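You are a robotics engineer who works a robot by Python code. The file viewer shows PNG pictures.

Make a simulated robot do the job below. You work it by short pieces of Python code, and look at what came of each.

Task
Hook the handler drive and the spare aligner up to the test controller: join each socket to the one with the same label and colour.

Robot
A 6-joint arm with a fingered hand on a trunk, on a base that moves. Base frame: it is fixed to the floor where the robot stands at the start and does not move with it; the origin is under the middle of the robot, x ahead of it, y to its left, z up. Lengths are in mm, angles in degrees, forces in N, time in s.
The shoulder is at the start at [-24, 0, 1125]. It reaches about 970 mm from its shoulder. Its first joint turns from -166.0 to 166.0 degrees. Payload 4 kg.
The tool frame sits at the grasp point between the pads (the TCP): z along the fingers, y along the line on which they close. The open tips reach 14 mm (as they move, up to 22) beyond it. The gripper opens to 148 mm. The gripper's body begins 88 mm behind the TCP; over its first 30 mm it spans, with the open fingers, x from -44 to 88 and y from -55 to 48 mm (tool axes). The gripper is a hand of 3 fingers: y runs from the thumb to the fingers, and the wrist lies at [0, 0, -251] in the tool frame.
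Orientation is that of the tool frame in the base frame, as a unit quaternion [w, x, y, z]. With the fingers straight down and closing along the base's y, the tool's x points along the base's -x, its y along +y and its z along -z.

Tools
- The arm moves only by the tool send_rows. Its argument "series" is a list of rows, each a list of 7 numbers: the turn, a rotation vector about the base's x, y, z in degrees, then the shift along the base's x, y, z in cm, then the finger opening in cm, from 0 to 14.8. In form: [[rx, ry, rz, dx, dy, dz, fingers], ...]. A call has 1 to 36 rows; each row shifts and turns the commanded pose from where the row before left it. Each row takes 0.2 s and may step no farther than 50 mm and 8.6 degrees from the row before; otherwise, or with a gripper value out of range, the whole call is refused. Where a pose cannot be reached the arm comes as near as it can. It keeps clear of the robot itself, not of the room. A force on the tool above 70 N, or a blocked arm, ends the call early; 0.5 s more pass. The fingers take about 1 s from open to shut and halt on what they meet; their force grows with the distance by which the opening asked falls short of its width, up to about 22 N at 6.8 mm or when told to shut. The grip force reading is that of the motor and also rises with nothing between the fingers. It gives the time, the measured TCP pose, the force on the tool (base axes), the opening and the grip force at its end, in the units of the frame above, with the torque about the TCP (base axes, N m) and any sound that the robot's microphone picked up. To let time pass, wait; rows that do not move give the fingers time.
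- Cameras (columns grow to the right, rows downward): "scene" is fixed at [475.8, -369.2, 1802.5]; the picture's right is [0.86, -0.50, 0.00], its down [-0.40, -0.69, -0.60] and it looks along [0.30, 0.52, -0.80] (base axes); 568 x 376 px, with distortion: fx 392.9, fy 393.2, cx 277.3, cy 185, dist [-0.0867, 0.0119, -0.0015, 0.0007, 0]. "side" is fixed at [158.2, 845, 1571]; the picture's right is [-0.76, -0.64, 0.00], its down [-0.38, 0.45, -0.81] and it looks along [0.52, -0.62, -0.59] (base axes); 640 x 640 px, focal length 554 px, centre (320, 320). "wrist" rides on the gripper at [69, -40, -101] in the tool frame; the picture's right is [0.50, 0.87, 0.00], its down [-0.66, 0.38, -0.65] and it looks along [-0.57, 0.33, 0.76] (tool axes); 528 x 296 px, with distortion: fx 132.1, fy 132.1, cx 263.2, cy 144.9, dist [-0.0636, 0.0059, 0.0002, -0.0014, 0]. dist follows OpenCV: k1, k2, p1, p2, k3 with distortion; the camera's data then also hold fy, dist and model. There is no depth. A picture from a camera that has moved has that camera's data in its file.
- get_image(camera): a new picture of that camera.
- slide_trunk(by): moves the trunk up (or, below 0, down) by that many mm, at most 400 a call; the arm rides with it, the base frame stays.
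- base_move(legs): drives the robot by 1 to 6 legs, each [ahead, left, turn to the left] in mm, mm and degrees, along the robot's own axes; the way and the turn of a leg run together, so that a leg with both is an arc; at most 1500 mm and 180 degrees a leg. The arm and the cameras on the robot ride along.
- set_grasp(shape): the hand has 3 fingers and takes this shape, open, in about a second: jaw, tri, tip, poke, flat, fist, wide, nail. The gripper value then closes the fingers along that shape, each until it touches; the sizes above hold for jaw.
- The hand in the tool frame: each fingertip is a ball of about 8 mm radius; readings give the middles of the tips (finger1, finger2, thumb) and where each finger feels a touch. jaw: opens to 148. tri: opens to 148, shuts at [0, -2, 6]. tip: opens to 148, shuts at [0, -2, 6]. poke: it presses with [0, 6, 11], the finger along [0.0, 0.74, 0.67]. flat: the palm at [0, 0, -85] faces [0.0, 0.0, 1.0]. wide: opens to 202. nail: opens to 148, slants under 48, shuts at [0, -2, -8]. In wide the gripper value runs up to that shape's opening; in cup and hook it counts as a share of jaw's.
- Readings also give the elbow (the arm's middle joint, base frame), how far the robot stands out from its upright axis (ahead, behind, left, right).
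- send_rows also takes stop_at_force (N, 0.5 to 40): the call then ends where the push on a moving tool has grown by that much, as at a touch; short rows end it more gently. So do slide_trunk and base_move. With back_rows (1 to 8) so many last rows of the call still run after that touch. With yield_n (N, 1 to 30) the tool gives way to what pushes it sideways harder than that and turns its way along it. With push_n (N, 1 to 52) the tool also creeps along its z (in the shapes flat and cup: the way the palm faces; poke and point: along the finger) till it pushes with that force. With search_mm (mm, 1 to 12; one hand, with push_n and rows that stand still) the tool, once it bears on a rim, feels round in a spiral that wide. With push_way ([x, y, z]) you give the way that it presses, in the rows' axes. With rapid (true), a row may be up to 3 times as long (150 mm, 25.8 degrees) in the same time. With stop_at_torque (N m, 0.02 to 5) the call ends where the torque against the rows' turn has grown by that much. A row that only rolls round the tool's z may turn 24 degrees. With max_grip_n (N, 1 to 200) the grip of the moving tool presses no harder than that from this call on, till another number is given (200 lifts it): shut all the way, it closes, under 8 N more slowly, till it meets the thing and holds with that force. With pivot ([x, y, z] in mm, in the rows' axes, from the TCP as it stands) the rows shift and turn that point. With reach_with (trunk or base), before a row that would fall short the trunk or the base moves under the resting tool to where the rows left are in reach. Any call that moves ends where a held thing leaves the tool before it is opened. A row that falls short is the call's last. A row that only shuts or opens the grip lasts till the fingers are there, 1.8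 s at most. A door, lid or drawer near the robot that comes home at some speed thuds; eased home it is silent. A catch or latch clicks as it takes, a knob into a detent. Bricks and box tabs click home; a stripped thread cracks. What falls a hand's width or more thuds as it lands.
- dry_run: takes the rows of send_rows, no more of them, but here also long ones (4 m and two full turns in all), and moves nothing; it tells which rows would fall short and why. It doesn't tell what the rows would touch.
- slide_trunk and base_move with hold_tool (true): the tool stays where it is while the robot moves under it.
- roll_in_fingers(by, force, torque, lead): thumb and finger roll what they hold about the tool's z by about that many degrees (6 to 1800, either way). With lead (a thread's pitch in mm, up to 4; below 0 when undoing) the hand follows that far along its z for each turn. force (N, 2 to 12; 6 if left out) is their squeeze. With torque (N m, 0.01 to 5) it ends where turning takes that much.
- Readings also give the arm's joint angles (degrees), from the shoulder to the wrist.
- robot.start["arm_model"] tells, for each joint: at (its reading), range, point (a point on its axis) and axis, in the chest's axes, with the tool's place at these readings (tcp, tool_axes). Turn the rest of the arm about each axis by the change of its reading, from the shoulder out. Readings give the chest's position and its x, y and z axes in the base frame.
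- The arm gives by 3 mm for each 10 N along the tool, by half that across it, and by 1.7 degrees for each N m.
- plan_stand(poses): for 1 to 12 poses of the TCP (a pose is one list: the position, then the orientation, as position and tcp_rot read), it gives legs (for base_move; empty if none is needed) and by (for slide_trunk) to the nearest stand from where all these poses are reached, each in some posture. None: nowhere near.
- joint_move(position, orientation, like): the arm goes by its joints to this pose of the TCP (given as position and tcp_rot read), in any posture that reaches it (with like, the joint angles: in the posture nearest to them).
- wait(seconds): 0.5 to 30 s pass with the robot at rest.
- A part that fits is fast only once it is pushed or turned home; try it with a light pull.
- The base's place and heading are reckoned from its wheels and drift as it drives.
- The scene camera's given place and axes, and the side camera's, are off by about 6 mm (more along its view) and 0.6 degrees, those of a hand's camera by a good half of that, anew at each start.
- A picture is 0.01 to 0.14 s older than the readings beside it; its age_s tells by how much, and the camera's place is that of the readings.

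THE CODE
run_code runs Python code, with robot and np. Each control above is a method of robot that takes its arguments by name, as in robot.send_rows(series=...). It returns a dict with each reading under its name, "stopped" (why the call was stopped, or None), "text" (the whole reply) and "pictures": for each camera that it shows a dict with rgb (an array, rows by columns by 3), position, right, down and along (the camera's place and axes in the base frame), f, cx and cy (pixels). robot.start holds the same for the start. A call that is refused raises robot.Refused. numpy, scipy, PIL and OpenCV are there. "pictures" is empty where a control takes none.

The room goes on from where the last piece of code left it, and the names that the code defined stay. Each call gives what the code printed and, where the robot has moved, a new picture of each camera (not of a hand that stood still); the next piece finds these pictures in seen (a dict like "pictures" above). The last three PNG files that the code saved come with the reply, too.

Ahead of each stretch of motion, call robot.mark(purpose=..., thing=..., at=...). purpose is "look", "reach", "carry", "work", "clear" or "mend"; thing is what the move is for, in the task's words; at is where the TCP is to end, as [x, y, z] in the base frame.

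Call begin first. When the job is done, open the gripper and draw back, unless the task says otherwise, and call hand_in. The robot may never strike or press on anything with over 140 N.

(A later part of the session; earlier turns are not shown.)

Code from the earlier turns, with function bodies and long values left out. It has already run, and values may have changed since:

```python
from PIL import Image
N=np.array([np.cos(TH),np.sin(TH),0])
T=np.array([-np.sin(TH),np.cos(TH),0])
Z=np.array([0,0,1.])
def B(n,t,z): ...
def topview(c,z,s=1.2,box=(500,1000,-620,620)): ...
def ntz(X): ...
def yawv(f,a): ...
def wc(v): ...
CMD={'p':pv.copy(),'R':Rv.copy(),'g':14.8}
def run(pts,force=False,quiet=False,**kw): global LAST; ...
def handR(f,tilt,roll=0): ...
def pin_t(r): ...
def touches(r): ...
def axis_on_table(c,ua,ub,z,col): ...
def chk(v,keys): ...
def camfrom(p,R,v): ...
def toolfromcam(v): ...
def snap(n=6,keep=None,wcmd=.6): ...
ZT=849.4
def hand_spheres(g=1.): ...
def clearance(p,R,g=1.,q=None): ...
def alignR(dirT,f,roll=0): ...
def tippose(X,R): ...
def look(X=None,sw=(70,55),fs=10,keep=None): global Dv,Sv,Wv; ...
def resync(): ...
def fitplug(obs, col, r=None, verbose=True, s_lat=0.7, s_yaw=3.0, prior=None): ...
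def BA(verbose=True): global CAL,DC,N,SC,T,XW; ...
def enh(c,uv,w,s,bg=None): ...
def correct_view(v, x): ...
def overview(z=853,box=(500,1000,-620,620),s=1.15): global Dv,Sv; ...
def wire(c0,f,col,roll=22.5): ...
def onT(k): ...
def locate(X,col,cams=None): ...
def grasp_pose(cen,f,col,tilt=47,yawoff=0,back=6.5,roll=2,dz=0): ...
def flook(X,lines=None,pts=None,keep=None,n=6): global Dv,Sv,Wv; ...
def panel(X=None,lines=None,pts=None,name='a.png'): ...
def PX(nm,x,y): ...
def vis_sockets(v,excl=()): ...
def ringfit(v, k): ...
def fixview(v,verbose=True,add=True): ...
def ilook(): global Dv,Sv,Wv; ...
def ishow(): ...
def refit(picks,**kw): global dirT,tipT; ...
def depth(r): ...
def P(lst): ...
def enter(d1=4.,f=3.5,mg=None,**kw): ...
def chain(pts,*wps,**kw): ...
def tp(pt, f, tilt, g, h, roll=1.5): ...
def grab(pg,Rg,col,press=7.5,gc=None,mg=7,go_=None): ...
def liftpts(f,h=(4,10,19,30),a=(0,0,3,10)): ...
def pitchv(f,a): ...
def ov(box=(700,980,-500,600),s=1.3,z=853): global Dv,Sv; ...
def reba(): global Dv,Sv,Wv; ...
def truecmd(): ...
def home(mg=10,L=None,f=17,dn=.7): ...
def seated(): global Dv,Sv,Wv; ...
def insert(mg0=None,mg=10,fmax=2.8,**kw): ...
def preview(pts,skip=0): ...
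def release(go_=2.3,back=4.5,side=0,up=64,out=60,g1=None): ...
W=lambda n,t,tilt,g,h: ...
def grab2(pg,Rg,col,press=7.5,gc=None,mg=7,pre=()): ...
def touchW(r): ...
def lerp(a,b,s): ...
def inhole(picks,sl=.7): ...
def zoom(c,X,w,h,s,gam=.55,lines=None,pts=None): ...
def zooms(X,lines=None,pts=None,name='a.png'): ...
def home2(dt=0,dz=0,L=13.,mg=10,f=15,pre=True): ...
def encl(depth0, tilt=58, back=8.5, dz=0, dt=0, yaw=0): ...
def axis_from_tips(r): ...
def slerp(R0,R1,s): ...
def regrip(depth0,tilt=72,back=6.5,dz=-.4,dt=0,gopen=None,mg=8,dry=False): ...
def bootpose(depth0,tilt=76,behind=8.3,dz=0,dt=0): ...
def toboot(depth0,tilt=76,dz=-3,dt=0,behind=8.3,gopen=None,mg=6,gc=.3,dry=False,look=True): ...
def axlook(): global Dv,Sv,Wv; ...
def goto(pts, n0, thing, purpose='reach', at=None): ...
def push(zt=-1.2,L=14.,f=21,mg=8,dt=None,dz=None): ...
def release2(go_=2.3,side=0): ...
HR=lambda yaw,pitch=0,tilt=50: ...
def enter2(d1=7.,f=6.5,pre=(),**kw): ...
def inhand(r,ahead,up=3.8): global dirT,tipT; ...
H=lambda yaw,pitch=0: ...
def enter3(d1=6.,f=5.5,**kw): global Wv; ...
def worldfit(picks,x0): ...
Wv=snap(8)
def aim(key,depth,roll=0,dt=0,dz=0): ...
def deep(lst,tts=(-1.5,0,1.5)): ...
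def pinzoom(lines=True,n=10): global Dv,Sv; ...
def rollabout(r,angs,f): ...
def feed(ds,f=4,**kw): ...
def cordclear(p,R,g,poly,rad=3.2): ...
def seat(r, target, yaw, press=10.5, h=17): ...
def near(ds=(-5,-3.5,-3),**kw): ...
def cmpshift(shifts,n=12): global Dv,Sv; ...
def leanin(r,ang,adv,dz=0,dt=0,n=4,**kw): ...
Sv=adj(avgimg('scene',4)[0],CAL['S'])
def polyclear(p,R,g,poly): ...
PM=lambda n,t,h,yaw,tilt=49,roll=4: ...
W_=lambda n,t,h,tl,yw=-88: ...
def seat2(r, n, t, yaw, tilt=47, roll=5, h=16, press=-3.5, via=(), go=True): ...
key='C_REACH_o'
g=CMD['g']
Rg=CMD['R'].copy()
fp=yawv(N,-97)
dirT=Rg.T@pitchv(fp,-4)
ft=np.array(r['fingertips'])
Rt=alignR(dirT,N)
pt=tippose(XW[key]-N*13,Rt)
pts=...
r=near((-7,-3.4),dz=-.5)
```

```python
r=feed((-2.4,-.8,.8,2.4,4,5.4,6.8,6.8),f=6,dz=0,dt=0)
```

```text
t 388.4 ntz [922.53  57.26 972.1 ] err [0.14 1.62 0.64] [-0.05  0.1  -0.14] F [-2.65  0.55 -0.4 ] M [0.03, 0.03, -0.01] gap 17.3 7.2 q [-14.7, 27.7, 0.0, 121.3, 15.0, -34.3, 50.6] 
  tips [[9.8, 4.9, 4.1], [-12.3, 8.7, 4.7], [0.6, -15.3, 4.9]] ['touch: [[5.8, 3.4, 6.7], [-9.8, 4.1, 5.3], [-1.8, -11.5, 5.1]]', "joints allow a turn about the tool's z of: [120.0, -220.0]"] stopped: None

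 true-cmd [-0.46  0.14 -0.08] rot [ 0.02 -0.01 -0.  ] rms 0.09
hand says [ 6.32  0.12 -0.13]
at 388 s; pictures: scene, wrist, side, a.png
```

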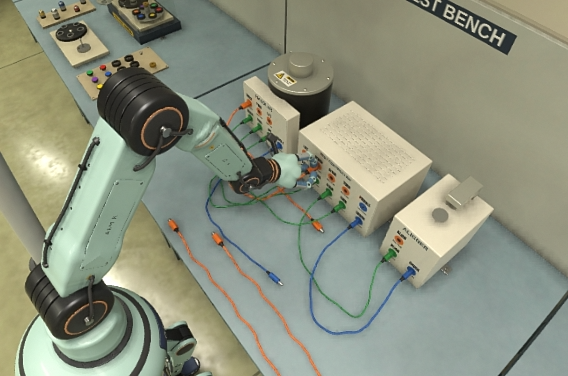

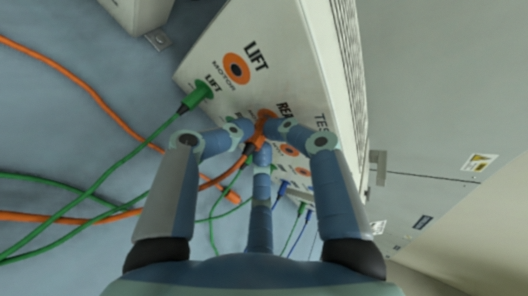

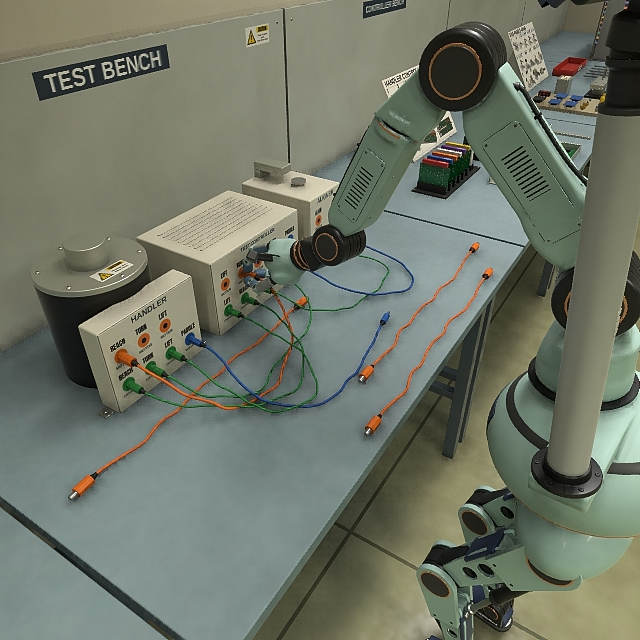

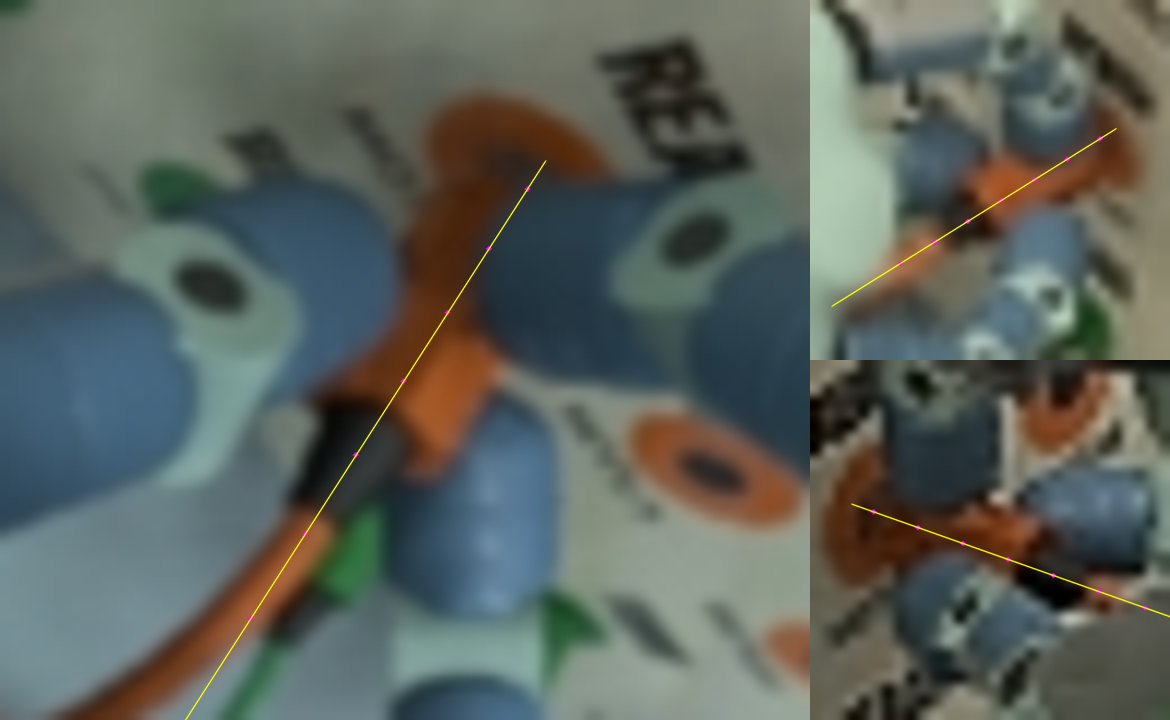

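```python
r=toboot(5.3,dz=-2.2,dt=0.3,behind=9,mg=5.5,gc=.5)
```

```text
shift [-17.87  -0.57  -9.36]
True 12.079691943701064 [-14.  38. 129.   8. -70.  57.] ((27.4, 'C', 5), (86.7, 11))
t 390.7 ntz [904.53  55.41 963.9 ] err [0.47 0.21 1.88] [-0.32 -0.02 -0.2 ] F [-0.19  0.13  1.3 ] M [0.01, -0.04, 0.0] gap 14.5 3.9 q [-14.4, 37.6, 0.0, 128.4, 8.0, -69.6, 56.8] 
  tips [[11.8, 6.3, 3.9], [-10.3, 6.1, 5.9], [-0.7, -13.6, 5.8]] ['mean force: [0.21, 0.24, 1.31]', 'touch: [[6.9, 3.9, 8.0], [-5.0, 0.7, 5.1], [-0.5, -6.1, 4.3]]', "joints allow a turn about the tool's z of: [110.0, -230.0]"] stopped: None
[[914.2, 55.5, 969.6], [908.5, 52.3, 958.8], [907.9, 60.4, 959.5]]

 true-cmd [-0.05 -0.92  0.08] rot [-0.02 -0.01 -0.02] rms 0.25
tips [[-41.3, -0.1, 12.1], [-44.0, -11.1, -7.0], [-44.5, 10.8, -8.6]] circumcentre t,z [ 0.3 -0.9] radius 13.0
at 391 s; pictures: scene, wrist, side, a.png
```

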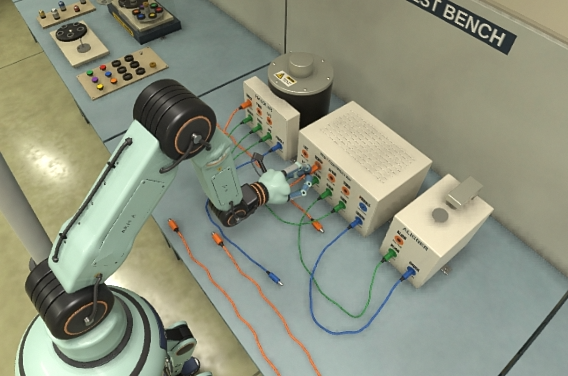

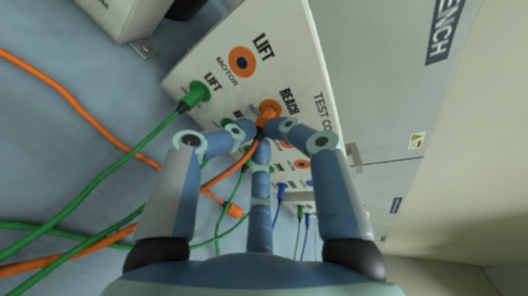

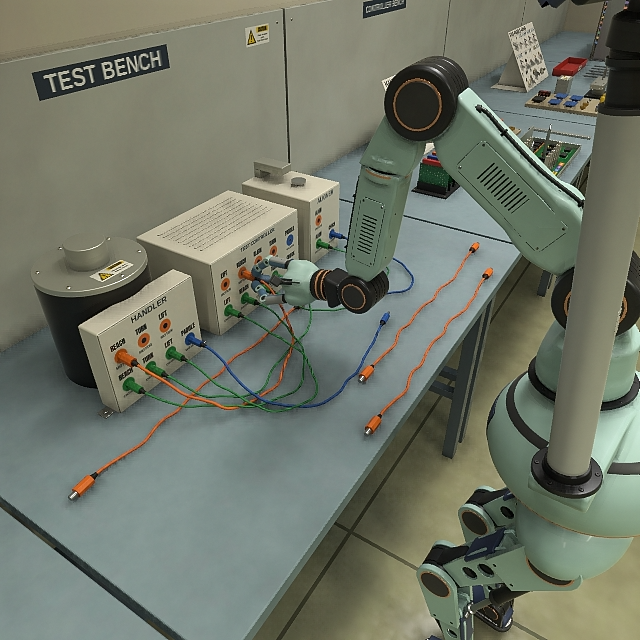

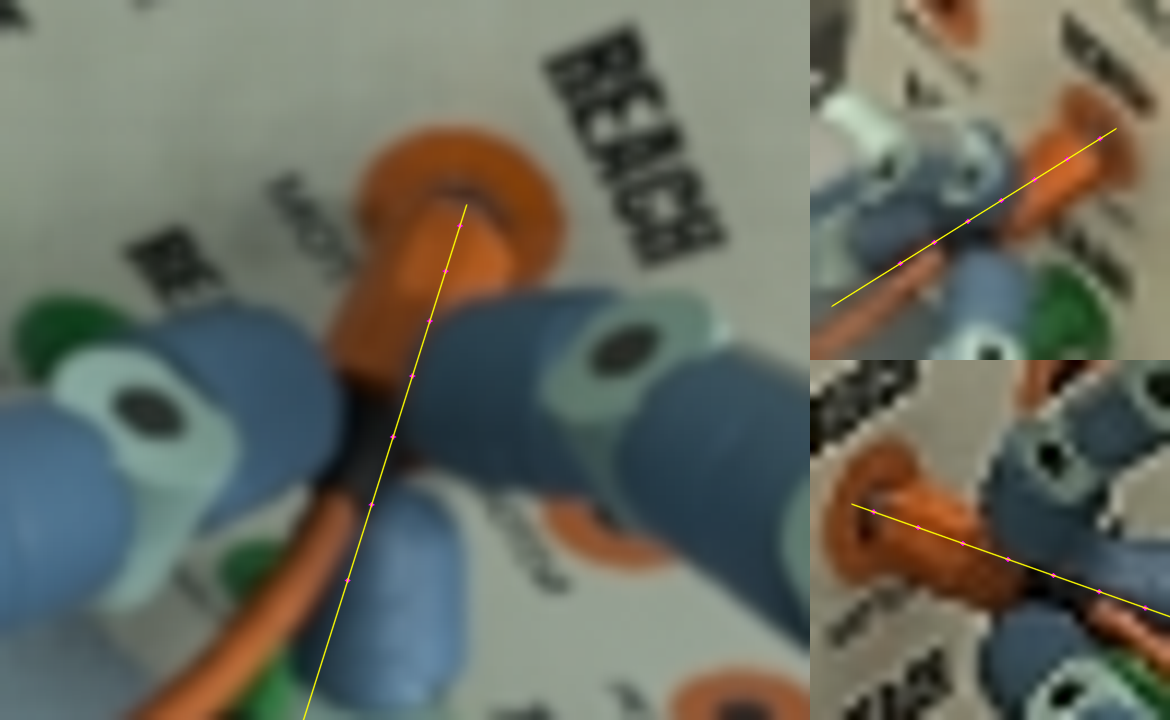

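```python
r=push(dt=0,dz=2.8,L=15,f=24)
```

```text
correct 0 2.8
t 392.8 ntz [909.46  54.56 966.9 ] err [-9.6  -0.65  2.08] [-0.55  0.52 -0.32] F [-20.52  -2.63  -0.5 ] M [-0.02, 0.1, -0.09] gap 15.5 7.4 q [-14.3, 37.3, 0.0, 127.3, 8.2, -67.6, 56.5] 
  tips [[8.9, 5.5, 4.0], [-9.4, 3.9, 3.5], [-0.9, -11.9, 4.2]] ['touch: [[4.9, 2.3, 7.1], [-7.2, 4.2, 9.5], [-0.6, -8.3, 5.4]]', "joints allow a turn about the tool's z of: [110.0, -220.0]"] stopped: None
depth [-5.02 -0.49  7.38] tips [[-36.4, -0.6, 14.0], [-41.1, -8.5, -2.0], [-40.4, 9.4, -2.8]]

 true-cmd [-8.03 -1.79 -1.26] rot [-0.05 -0.03 -0.03] rms 2.36
tips [[-34.8, -1.8, 10.6], [-39.5, -9.6, -5.3], [-38.9, 8.3, -6.1]] circumcentre t,z [-0.4  0.1] radius 10.7
at 393 s; pictures: scene, wrist, side, a.png
```

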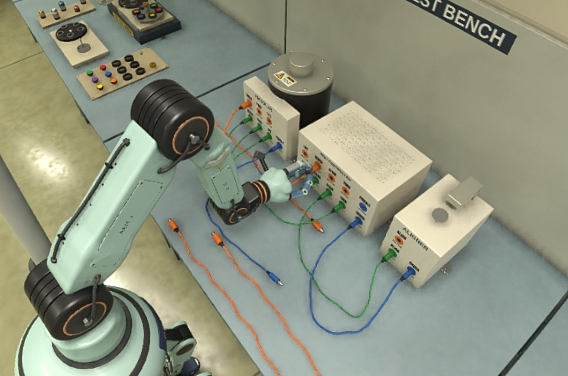

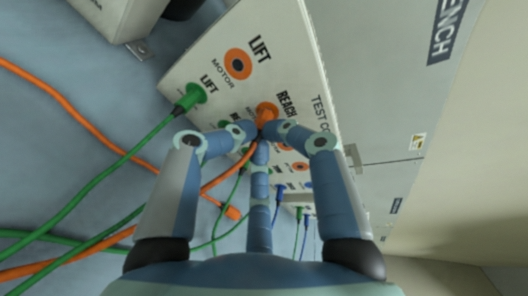

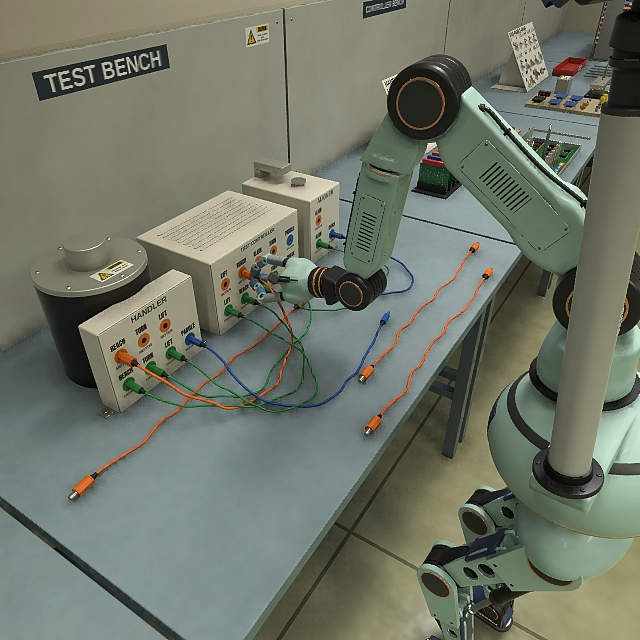

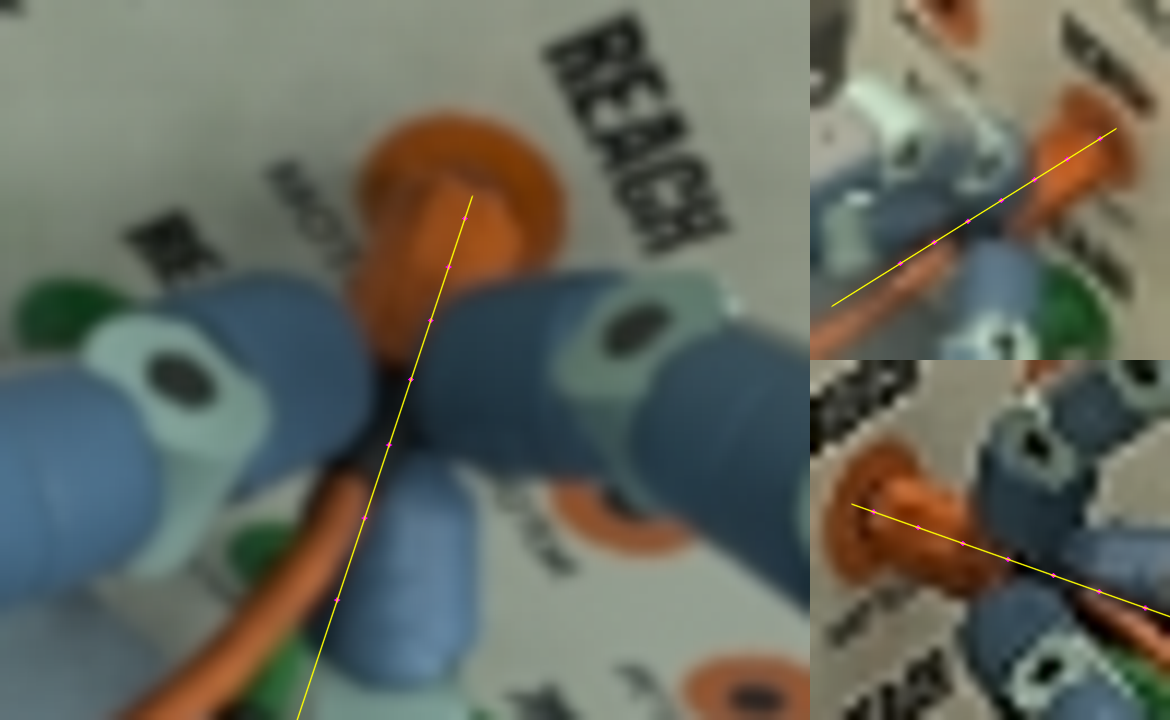

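```python
r=push(dt=0.3,dz=1.3,L=4.5,f=14)
```

```text
correct 0.3 1.3
t 394.0 ntz [913.59  53.8  967.4 ] err [-9.96 -1.7   1.28] [-0.37  0.42 -0.14] F [-24.14  -2.55   2.5 ] M [-0.02, 0.1, -0.09] gap 15.4 8.3 q [-14.3, 37.3, 0.0, 126.6, 8.3, -67.0, 56.4] 
  tips [[8.8, 6.4, 3.2], [-11.0, 3.7, 3.5], [-0.9, -11.9, 4.2]] ['touch: [[5.4, 3.1, 7.7], [-7.5, 3.9, 10.7], [-1.1, -8.2, 6.2]]', "joints allow a turn about the tool's z of: [110.0, -220.0]", 'heard: snap'] stopped: None
depth [-0.89 -1.13  7.96] tips [[-32.9, -2.2, 15.0], [-37.3, -9.9, -2.9], [-36.3, 8.7, -2.3]]

 true-cmd [-6.1  -1.63 -2.5 ] rot [-0.05 -0.04 -0.03] rms 0.33
tips [[-29.1, -2.1, 11.3], [-33.4, -9.8, -6.7], [-32.4, 8.8, -6.0]] circumcentre t,z [-0.7  0.1] radius 11.3
SNAP 13
at 394 s; pictures: scene, wrist, side, a.png
```

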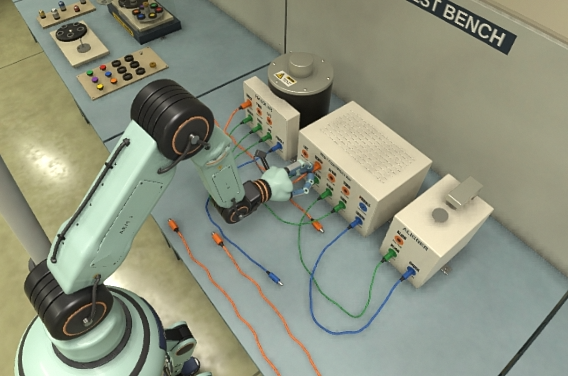

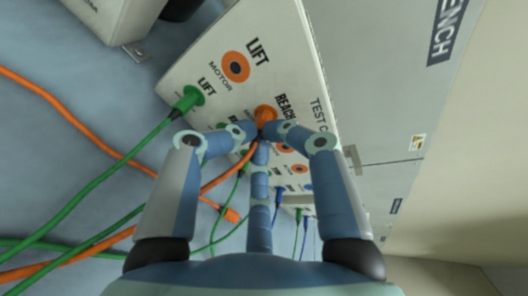

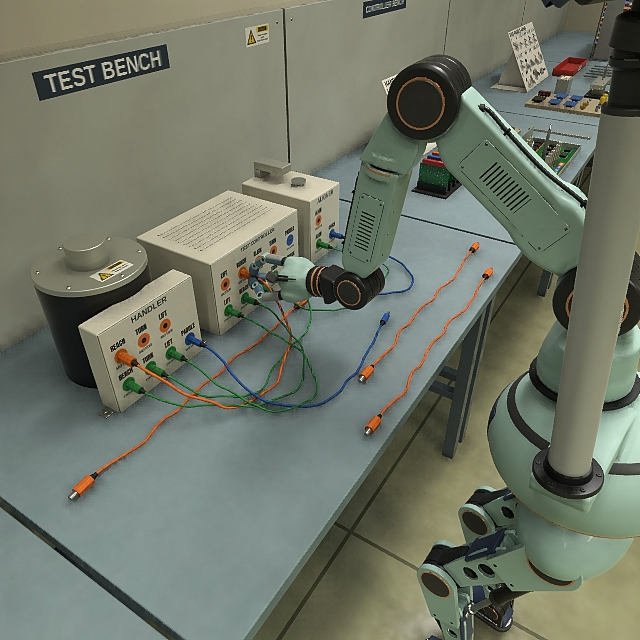

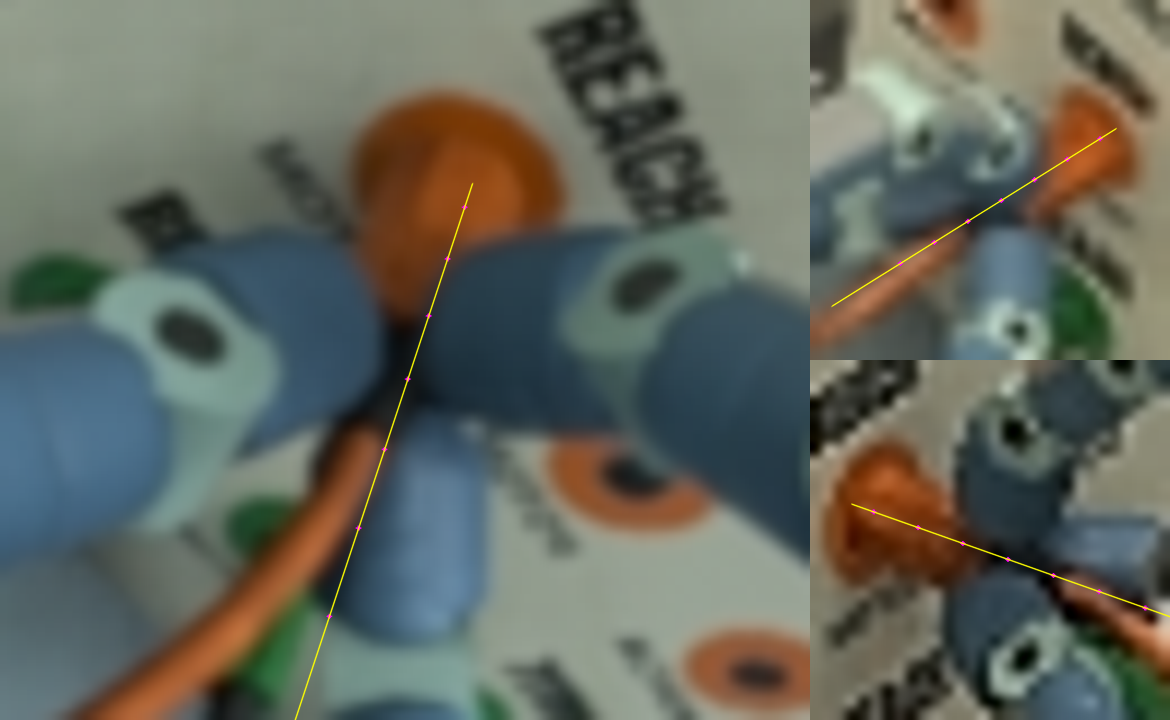

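```python
col='b'; ov(box=(580,820,-260,200),s=2.4)
cen=locate(B(684,-95,856),'b',cams=(Sv,)); fp=yawv(N,-82)
pg,Rg=grasp_pose(cen,fp,col,tilt=48,back=6,roll=6)
pts=release2(2.6); n0=len(pts)
pts=chain(pts,(B(835,20,1035),HR(-22,0,62),2.3),(B(715,-55,965),HR(-68,0,50),2.3),(pg+Z*44-fp*8,Rg,2.3),(pg+Z*16,Rg,2.3),step=42,astep=7.5)
preview(pts)
run(pts[:n0+1],quiet=True); r=goto(pts[n0+1:],0,'blue lead, right plug',at=pg)
flook(cen,lines=wire(cen,fp,col)); print(ntz(Wv['p']),ntz(CMD['p']))
box=(600,720,-200,-20); Image.fromarray(np.hstack([topview(wc(Wv),ZT+2.7,3.2,box),topview(Sv,ZT+2.7,3.2,box)])).save('b.png')
```

```text
[682.65 -95.08 856.2 ] 
rows 21 ok True dq 11 qmin [-27.  16. 127.   8. -68.  36.] qmax [-14.  38. 135. 101. -48.  58.] box (19.0, 'C', 5) end ((191.4, 'C', 1), (14.5, 9)) table (14.5, 9)
t 399.0 ntz [680.06 -87.83 885.7 ] err [-0.84  1.74 -0.8 ] [-0.16  0.22 -0.17] F [ 0.16  0.48 -0.1 ] M [-0.02, 0.02, 0.03] gap 23.1 0.1 q [-21.0, 32.4, 0.0, 132.4, 97.0, -51.6, 57.5] 
  tips [[17.2, 10.1, 5.7], [-16.3, 10.8, 5.4], [0.0, -19.9, 6.0]] ["joints allow a turn about the tool's z of: [110.0, -230.0]"] stopped: None
[680.59 -89.14 886.28] [680.89 -89.57 886.5 ]
at 399 s; pictures: scene, wrist, side, c.png, a.png, b.png
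```

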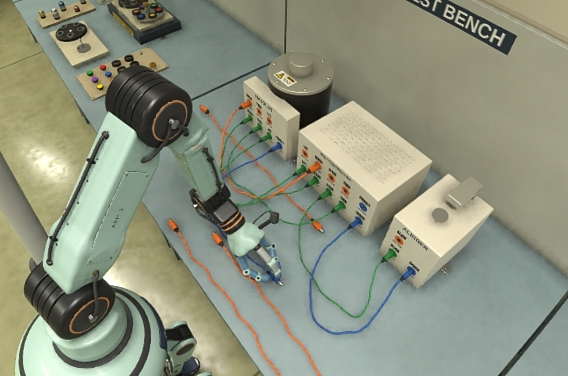

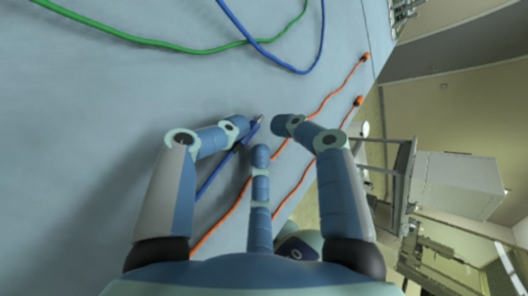

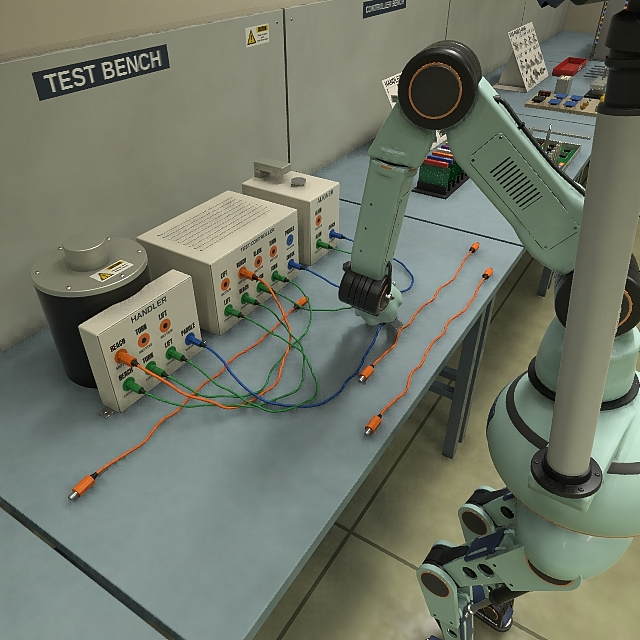

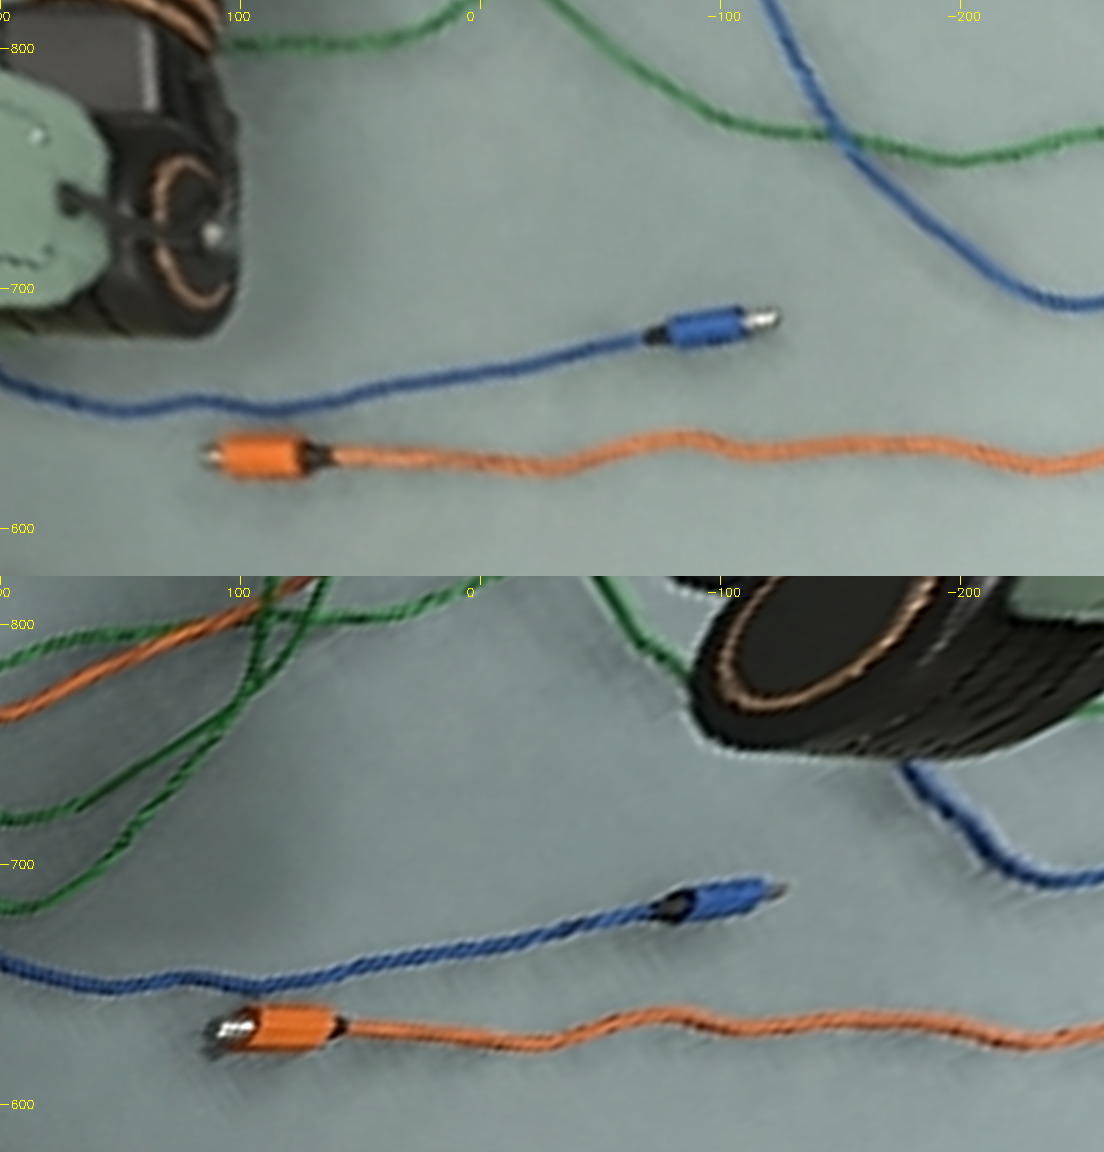

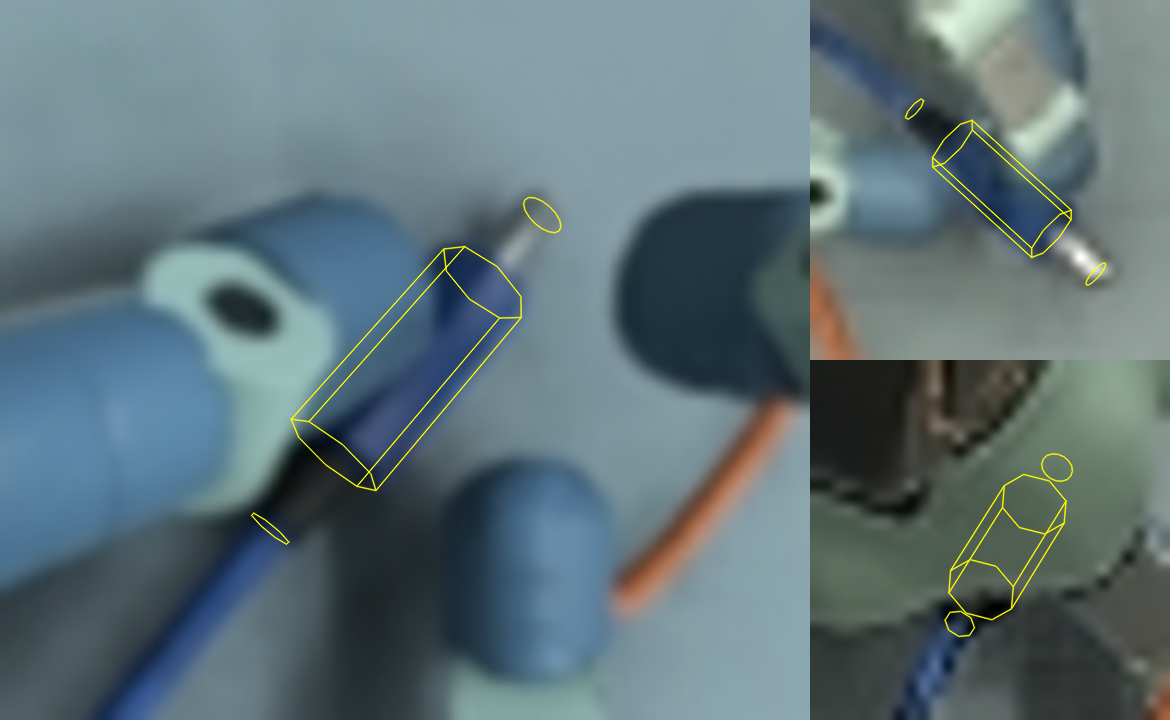

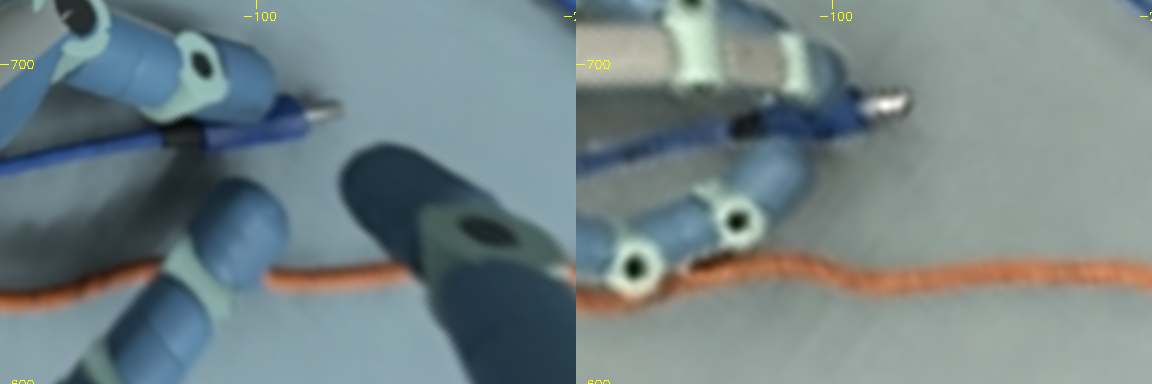

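```python
pg,Rg=grasp_pose(cen-T*.6,fp,col,tilt=48,back=6,roll=6)
robot.mark(purpose='reach',thing='blue lead, right plug',at=list(map(float,pg)))
r=grab(pg,Rg,col,press=8); print(touchW(r))
assert '-' not in [x.strip() for x in [l for l in r['text'].split('\n') if l.startswith('touch')][0][8:-1].split(',')]
r=seat2(r,632.8,-122,-87,tilt=48,roll=5,h=17,press=-2.5)
X=B(633,-128,860.5); flook(X,lines=wire(X,yawv(N,-87),col))
```

```text
t 400.9 ntz [681.28 -88.5  867.1 ] err [0.39 1.67 4.6 ] [-0.14 -0.01 -0.07] F [ 1.74 -0.53  8.  ] M [-0.03, -0.09, -0.03] gap 14.4 6.2 q [-20.7, 35.9, 0.0, 131.6, 94.3, -51.3, 61.2] 
  tips [[6.9, 3.6, 3.1], [-9.4, 9.6, 4.7], [-0.1, -12.9, 4.5]] ['touch: [[4.0, 4.9, 12.0], [-8.6, 5.6, 6.1], [-3.5, -10.4, 9.9]]', "joints allow a turn about the tool's z of: [110.0, -230.0]"] stopped: None
tips [682.26 -95.93 870.84 669.21 -91.47 860.15 692.9  -85.86 860.43] pinch dist 24.3
[[681.2, -101.5, 863.3], [673.2, -91.1, 858.7], [690.0, -89.2, 855.2]]
rows 14 ok True dq 3 qmin [-21.  32. 132.  91. -51.  60.] qmax [-17.  36. 138.  94. -50.  68.] box (191.4, 'C', 1) end ((232.1, 'C', 1), (-8.6, 9)) table (-8.6, 9)
t 403.9 ntz [ 635.13 -120.81  866.1 ] err [1.98 1.05 6.11] [-0.49 -0.53 -0.27] F [ 6.05 -1.51 16.1 ] M [-0.09, -0.16, -0.03] gap 15.0 6.3 q [-17.2, 35.0, 0.0, 137.4, 92.4, -50.9, 66.9] 
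  tips [[12.0, 6.3, 3.8], [-10.9, 9.9, 5.9], [0.0, -12.0, 4.7]] ['touch: [[7.8, 6.3, 12.8], [-8.3, 4.1, 5.4], [-3.3, -11.1, 10.5]]', "joints allow a turn about the tool's z of: [100.0, -240.0]"] stopped: None
tips [ 635.52 -132.62  873.76  621.95 -122.91  857.53  646.16 -119.83  859.51] pinch dist 24.5
[[634.5, -137.0, 864.9], [628.2, -121.8, 858.0], [644.4, -122.7, 853.7]]
at 404 s; pictures: scene, wrist, side, a.png
```

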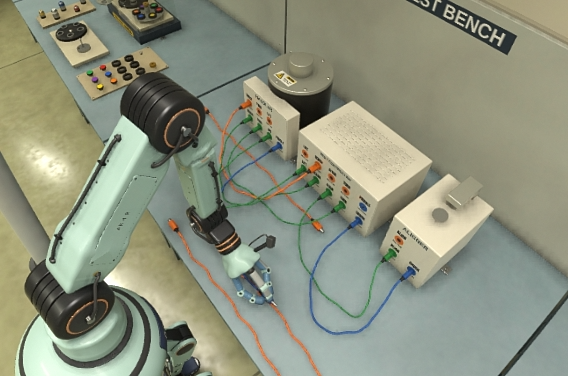

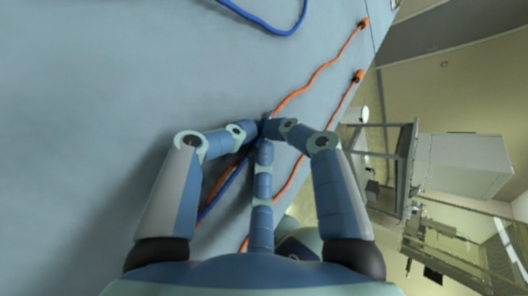

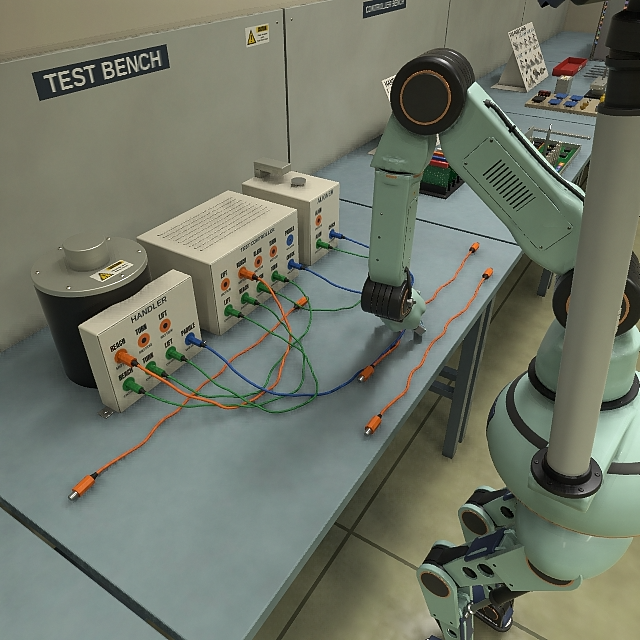

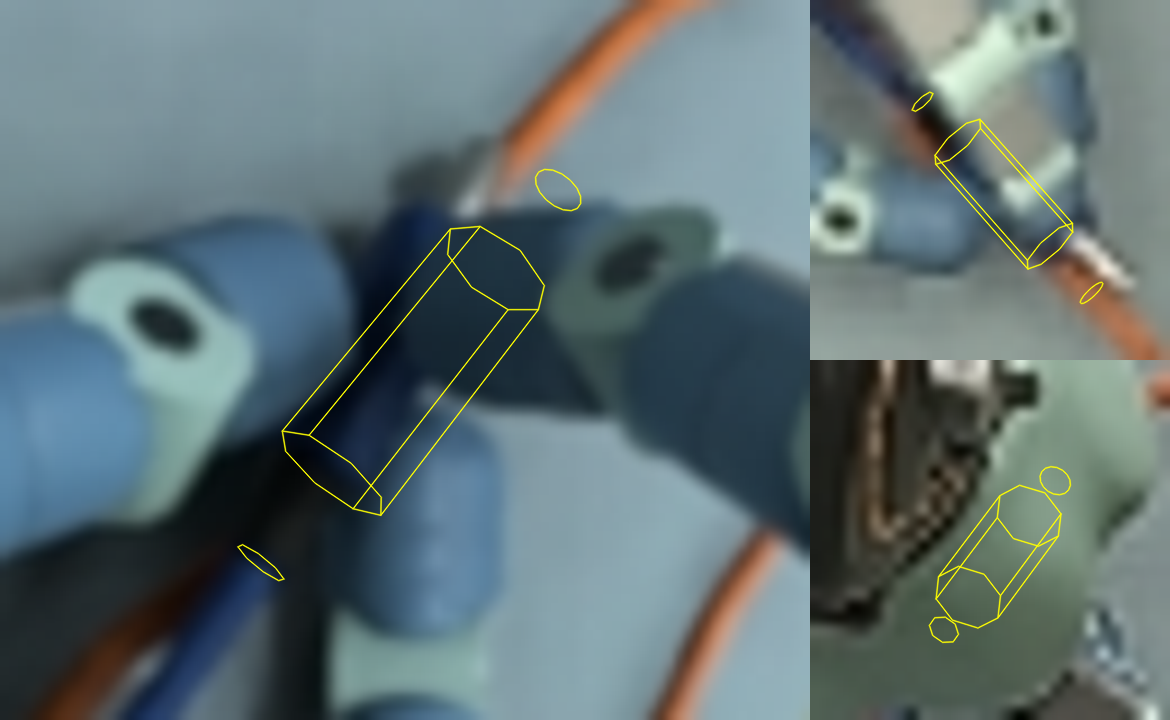

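```python
key='C_PADDLE_b'; g=CMD['g']; Rg=CMD['R'].copy(); fp=yawv(N,-82)
dirT=Rg.T@pitchv(fp,-6); ft=np.array(r['fingertips']); tipT=(ft[1]+ft[2])/2+dirT*37-Rg.T@Z*.5
Rt=alignR(dirT,N); pt=tippose(XW[key]-N*13,Rt)
pts=liftpts(fp,h=(6,14,25),a=(0,0,-2))
pts=chain(pts,(B(665,-105,960),alignR(dirT,pitchv(yawv(N,-74),8),3),g),(B(750,-100,1025),alignR(dirT,pitchv(yawv(N,-45),10)),g),(B(850,-115,1000),alignR(dirT,pitchv(yawv(N,-10),5)),g),(pt-N*14+Z*3,Rt,g),(pt,Rt,g),step=32,astep=6.2)
preview(pts)
r=goto(pts,0,'blue lead to controller PADDLE','carry'); ilook()
```

```text
rows 22 ok True dq 11 qmin [-25.  16. 122. -18. -66.  44.] qmax [  8.  35. 141.  97. -31.  70.] box (28.0, 'C', 5) end ((28.0, 'C', 5), (102.4, 9)) table (-2.6, 9)
t 408.7 ntz [ 901.52 -116.38  972.2 ] err [0.36 1.32 2.3 ] [-0.45 -0.18  0.  ] F [-0.72 -0.11  0.4 ] M [0.01, -0.01, -0.03] gap 12.3 5.0 q [7.8, 26.1, 0.0, 122.0, -17.6, -31.2, 69.6] 
  tips [[7.4, 3.8, 4.0], [-9.8, 9.8, 5.4], [0.2, -12.6, 6.1]] ['touch: [[1.3, 2.9, 7.3], [-7.5, 3.9, 4.5], [-2.5, -7.6, 5.8]]', "joints allow a turn about the tool's z of: [100.0, -240.0]"] stopped: None
C_TURN_o [-0.44 -0.25] 13.4 48; C_PADDLE_b [-0.31 -0.2 ] 13.4 43; 
 true-cmd [0.54 0.45 0.77] rot [ 0.01 -0.    0.01] rms 0.18
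tip-socket [-12.44   0.46   0.9 ] dir [1. 0. 0.]
at 409 s; pictures: scene, wrist, side, a.png, b.png
```

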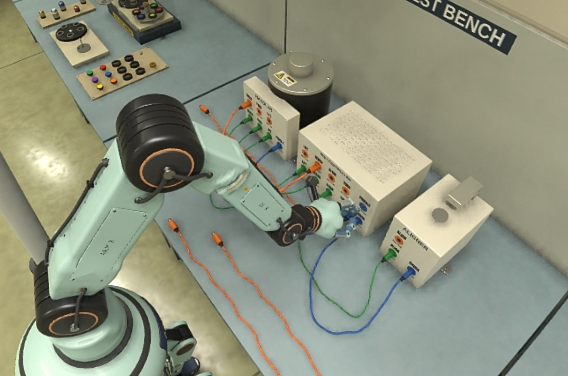

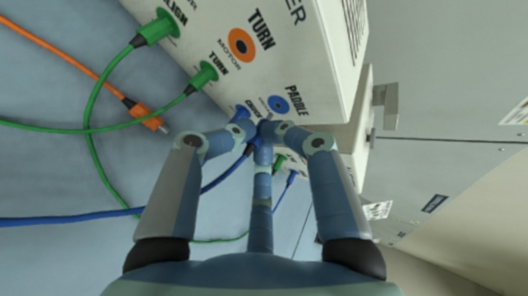

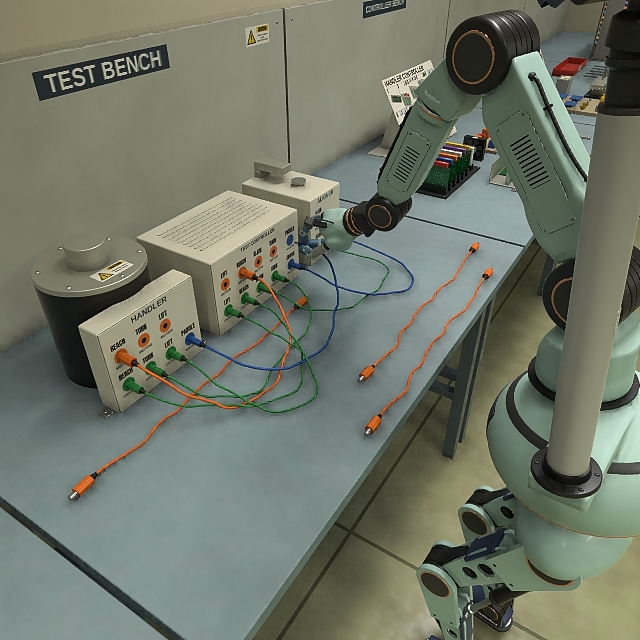

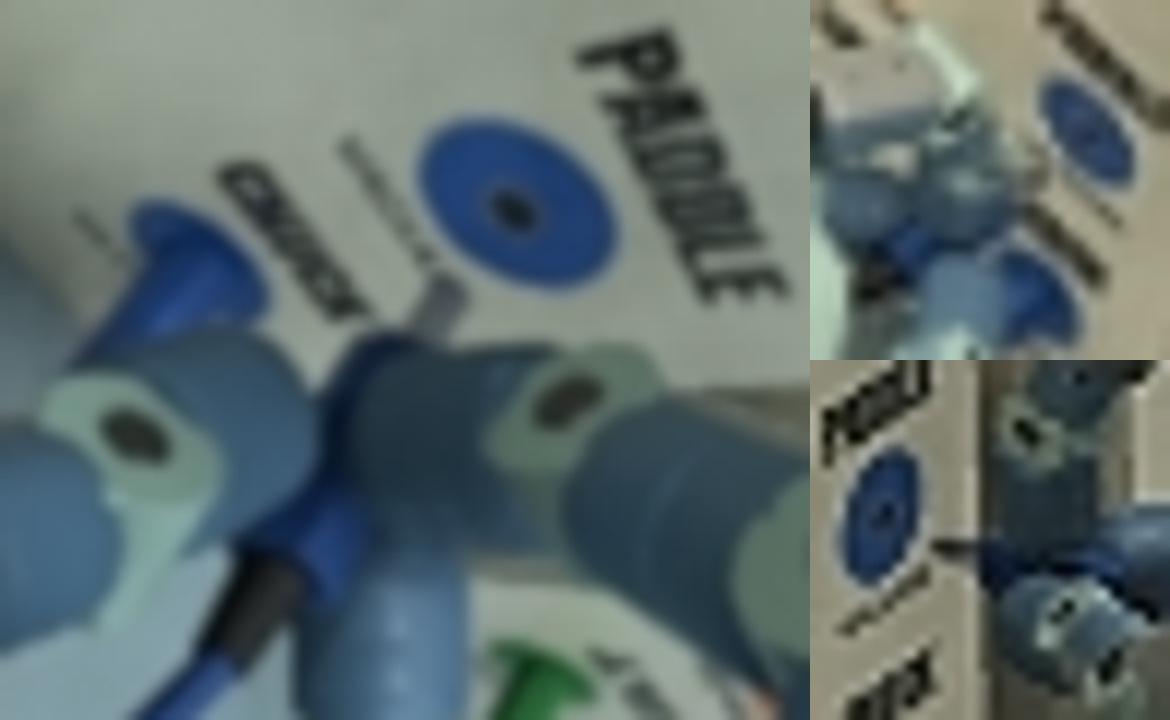

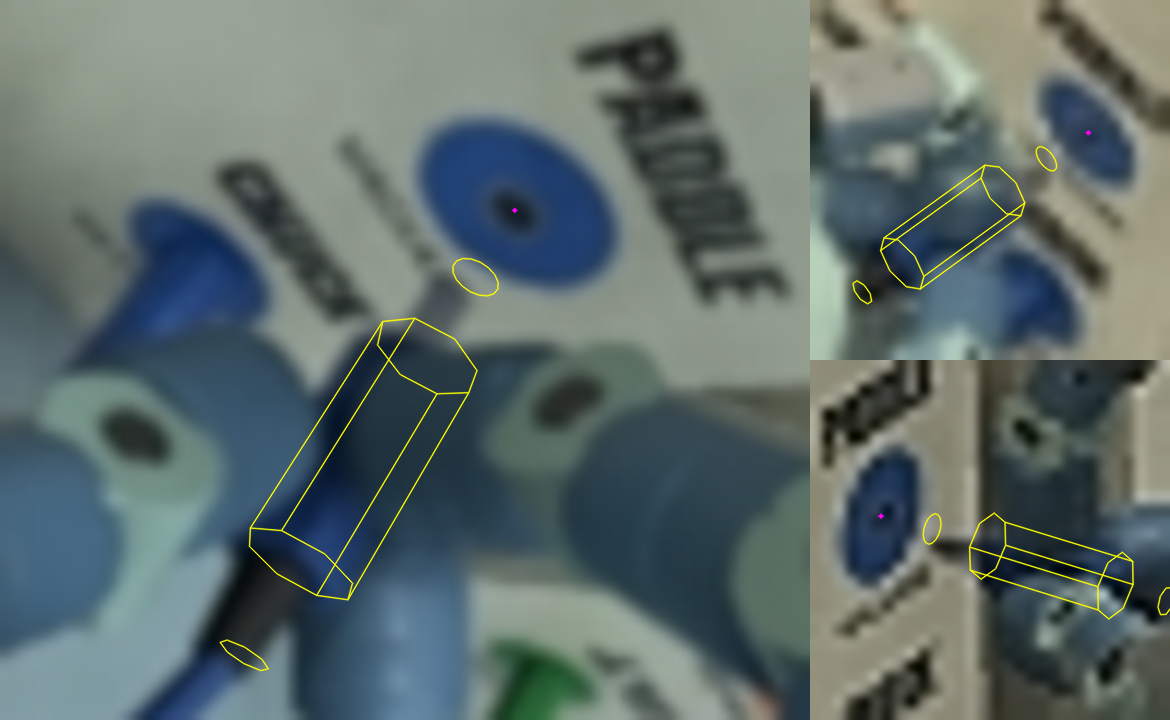

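```python
refit(P([('W',54,218,661,.3),('W',42.5,277,572,.4),('W',0,449,288,.3),('W',13,408,355,.8),('S',54,857,298,.8),('S',42.5,893,270,.6),('S',0,1040,172,.7),('D',0,935,546,.6),('D',13,985,556,.9)]))
ishow()
```

```text
tip [11.43  5.33 36.04] tilt 55.5 yaw -3.8 pinch behind tip 34.9 lat -0.0 up 2.8 res [ 0.5 -0.  -0.5 -0.5  0.3 -0.3 -0.9  1.5 -0.5 -0.  -0.1 -0.  -0.3 -0.4  0.4 -0.2  0.8  0.4 -0.   0.6 -0.4] 
 world tip [ 938.34 -119.    960.05] dir [ 1.   -0.01 -0.02]
tip-socket [-13.99   0.66  -2.01]
tip-socket [-13.99   0.66  -2.01] dir [ 1.   -0.01 -0.02]
at 409 s; pictures: a.png, b.png
```

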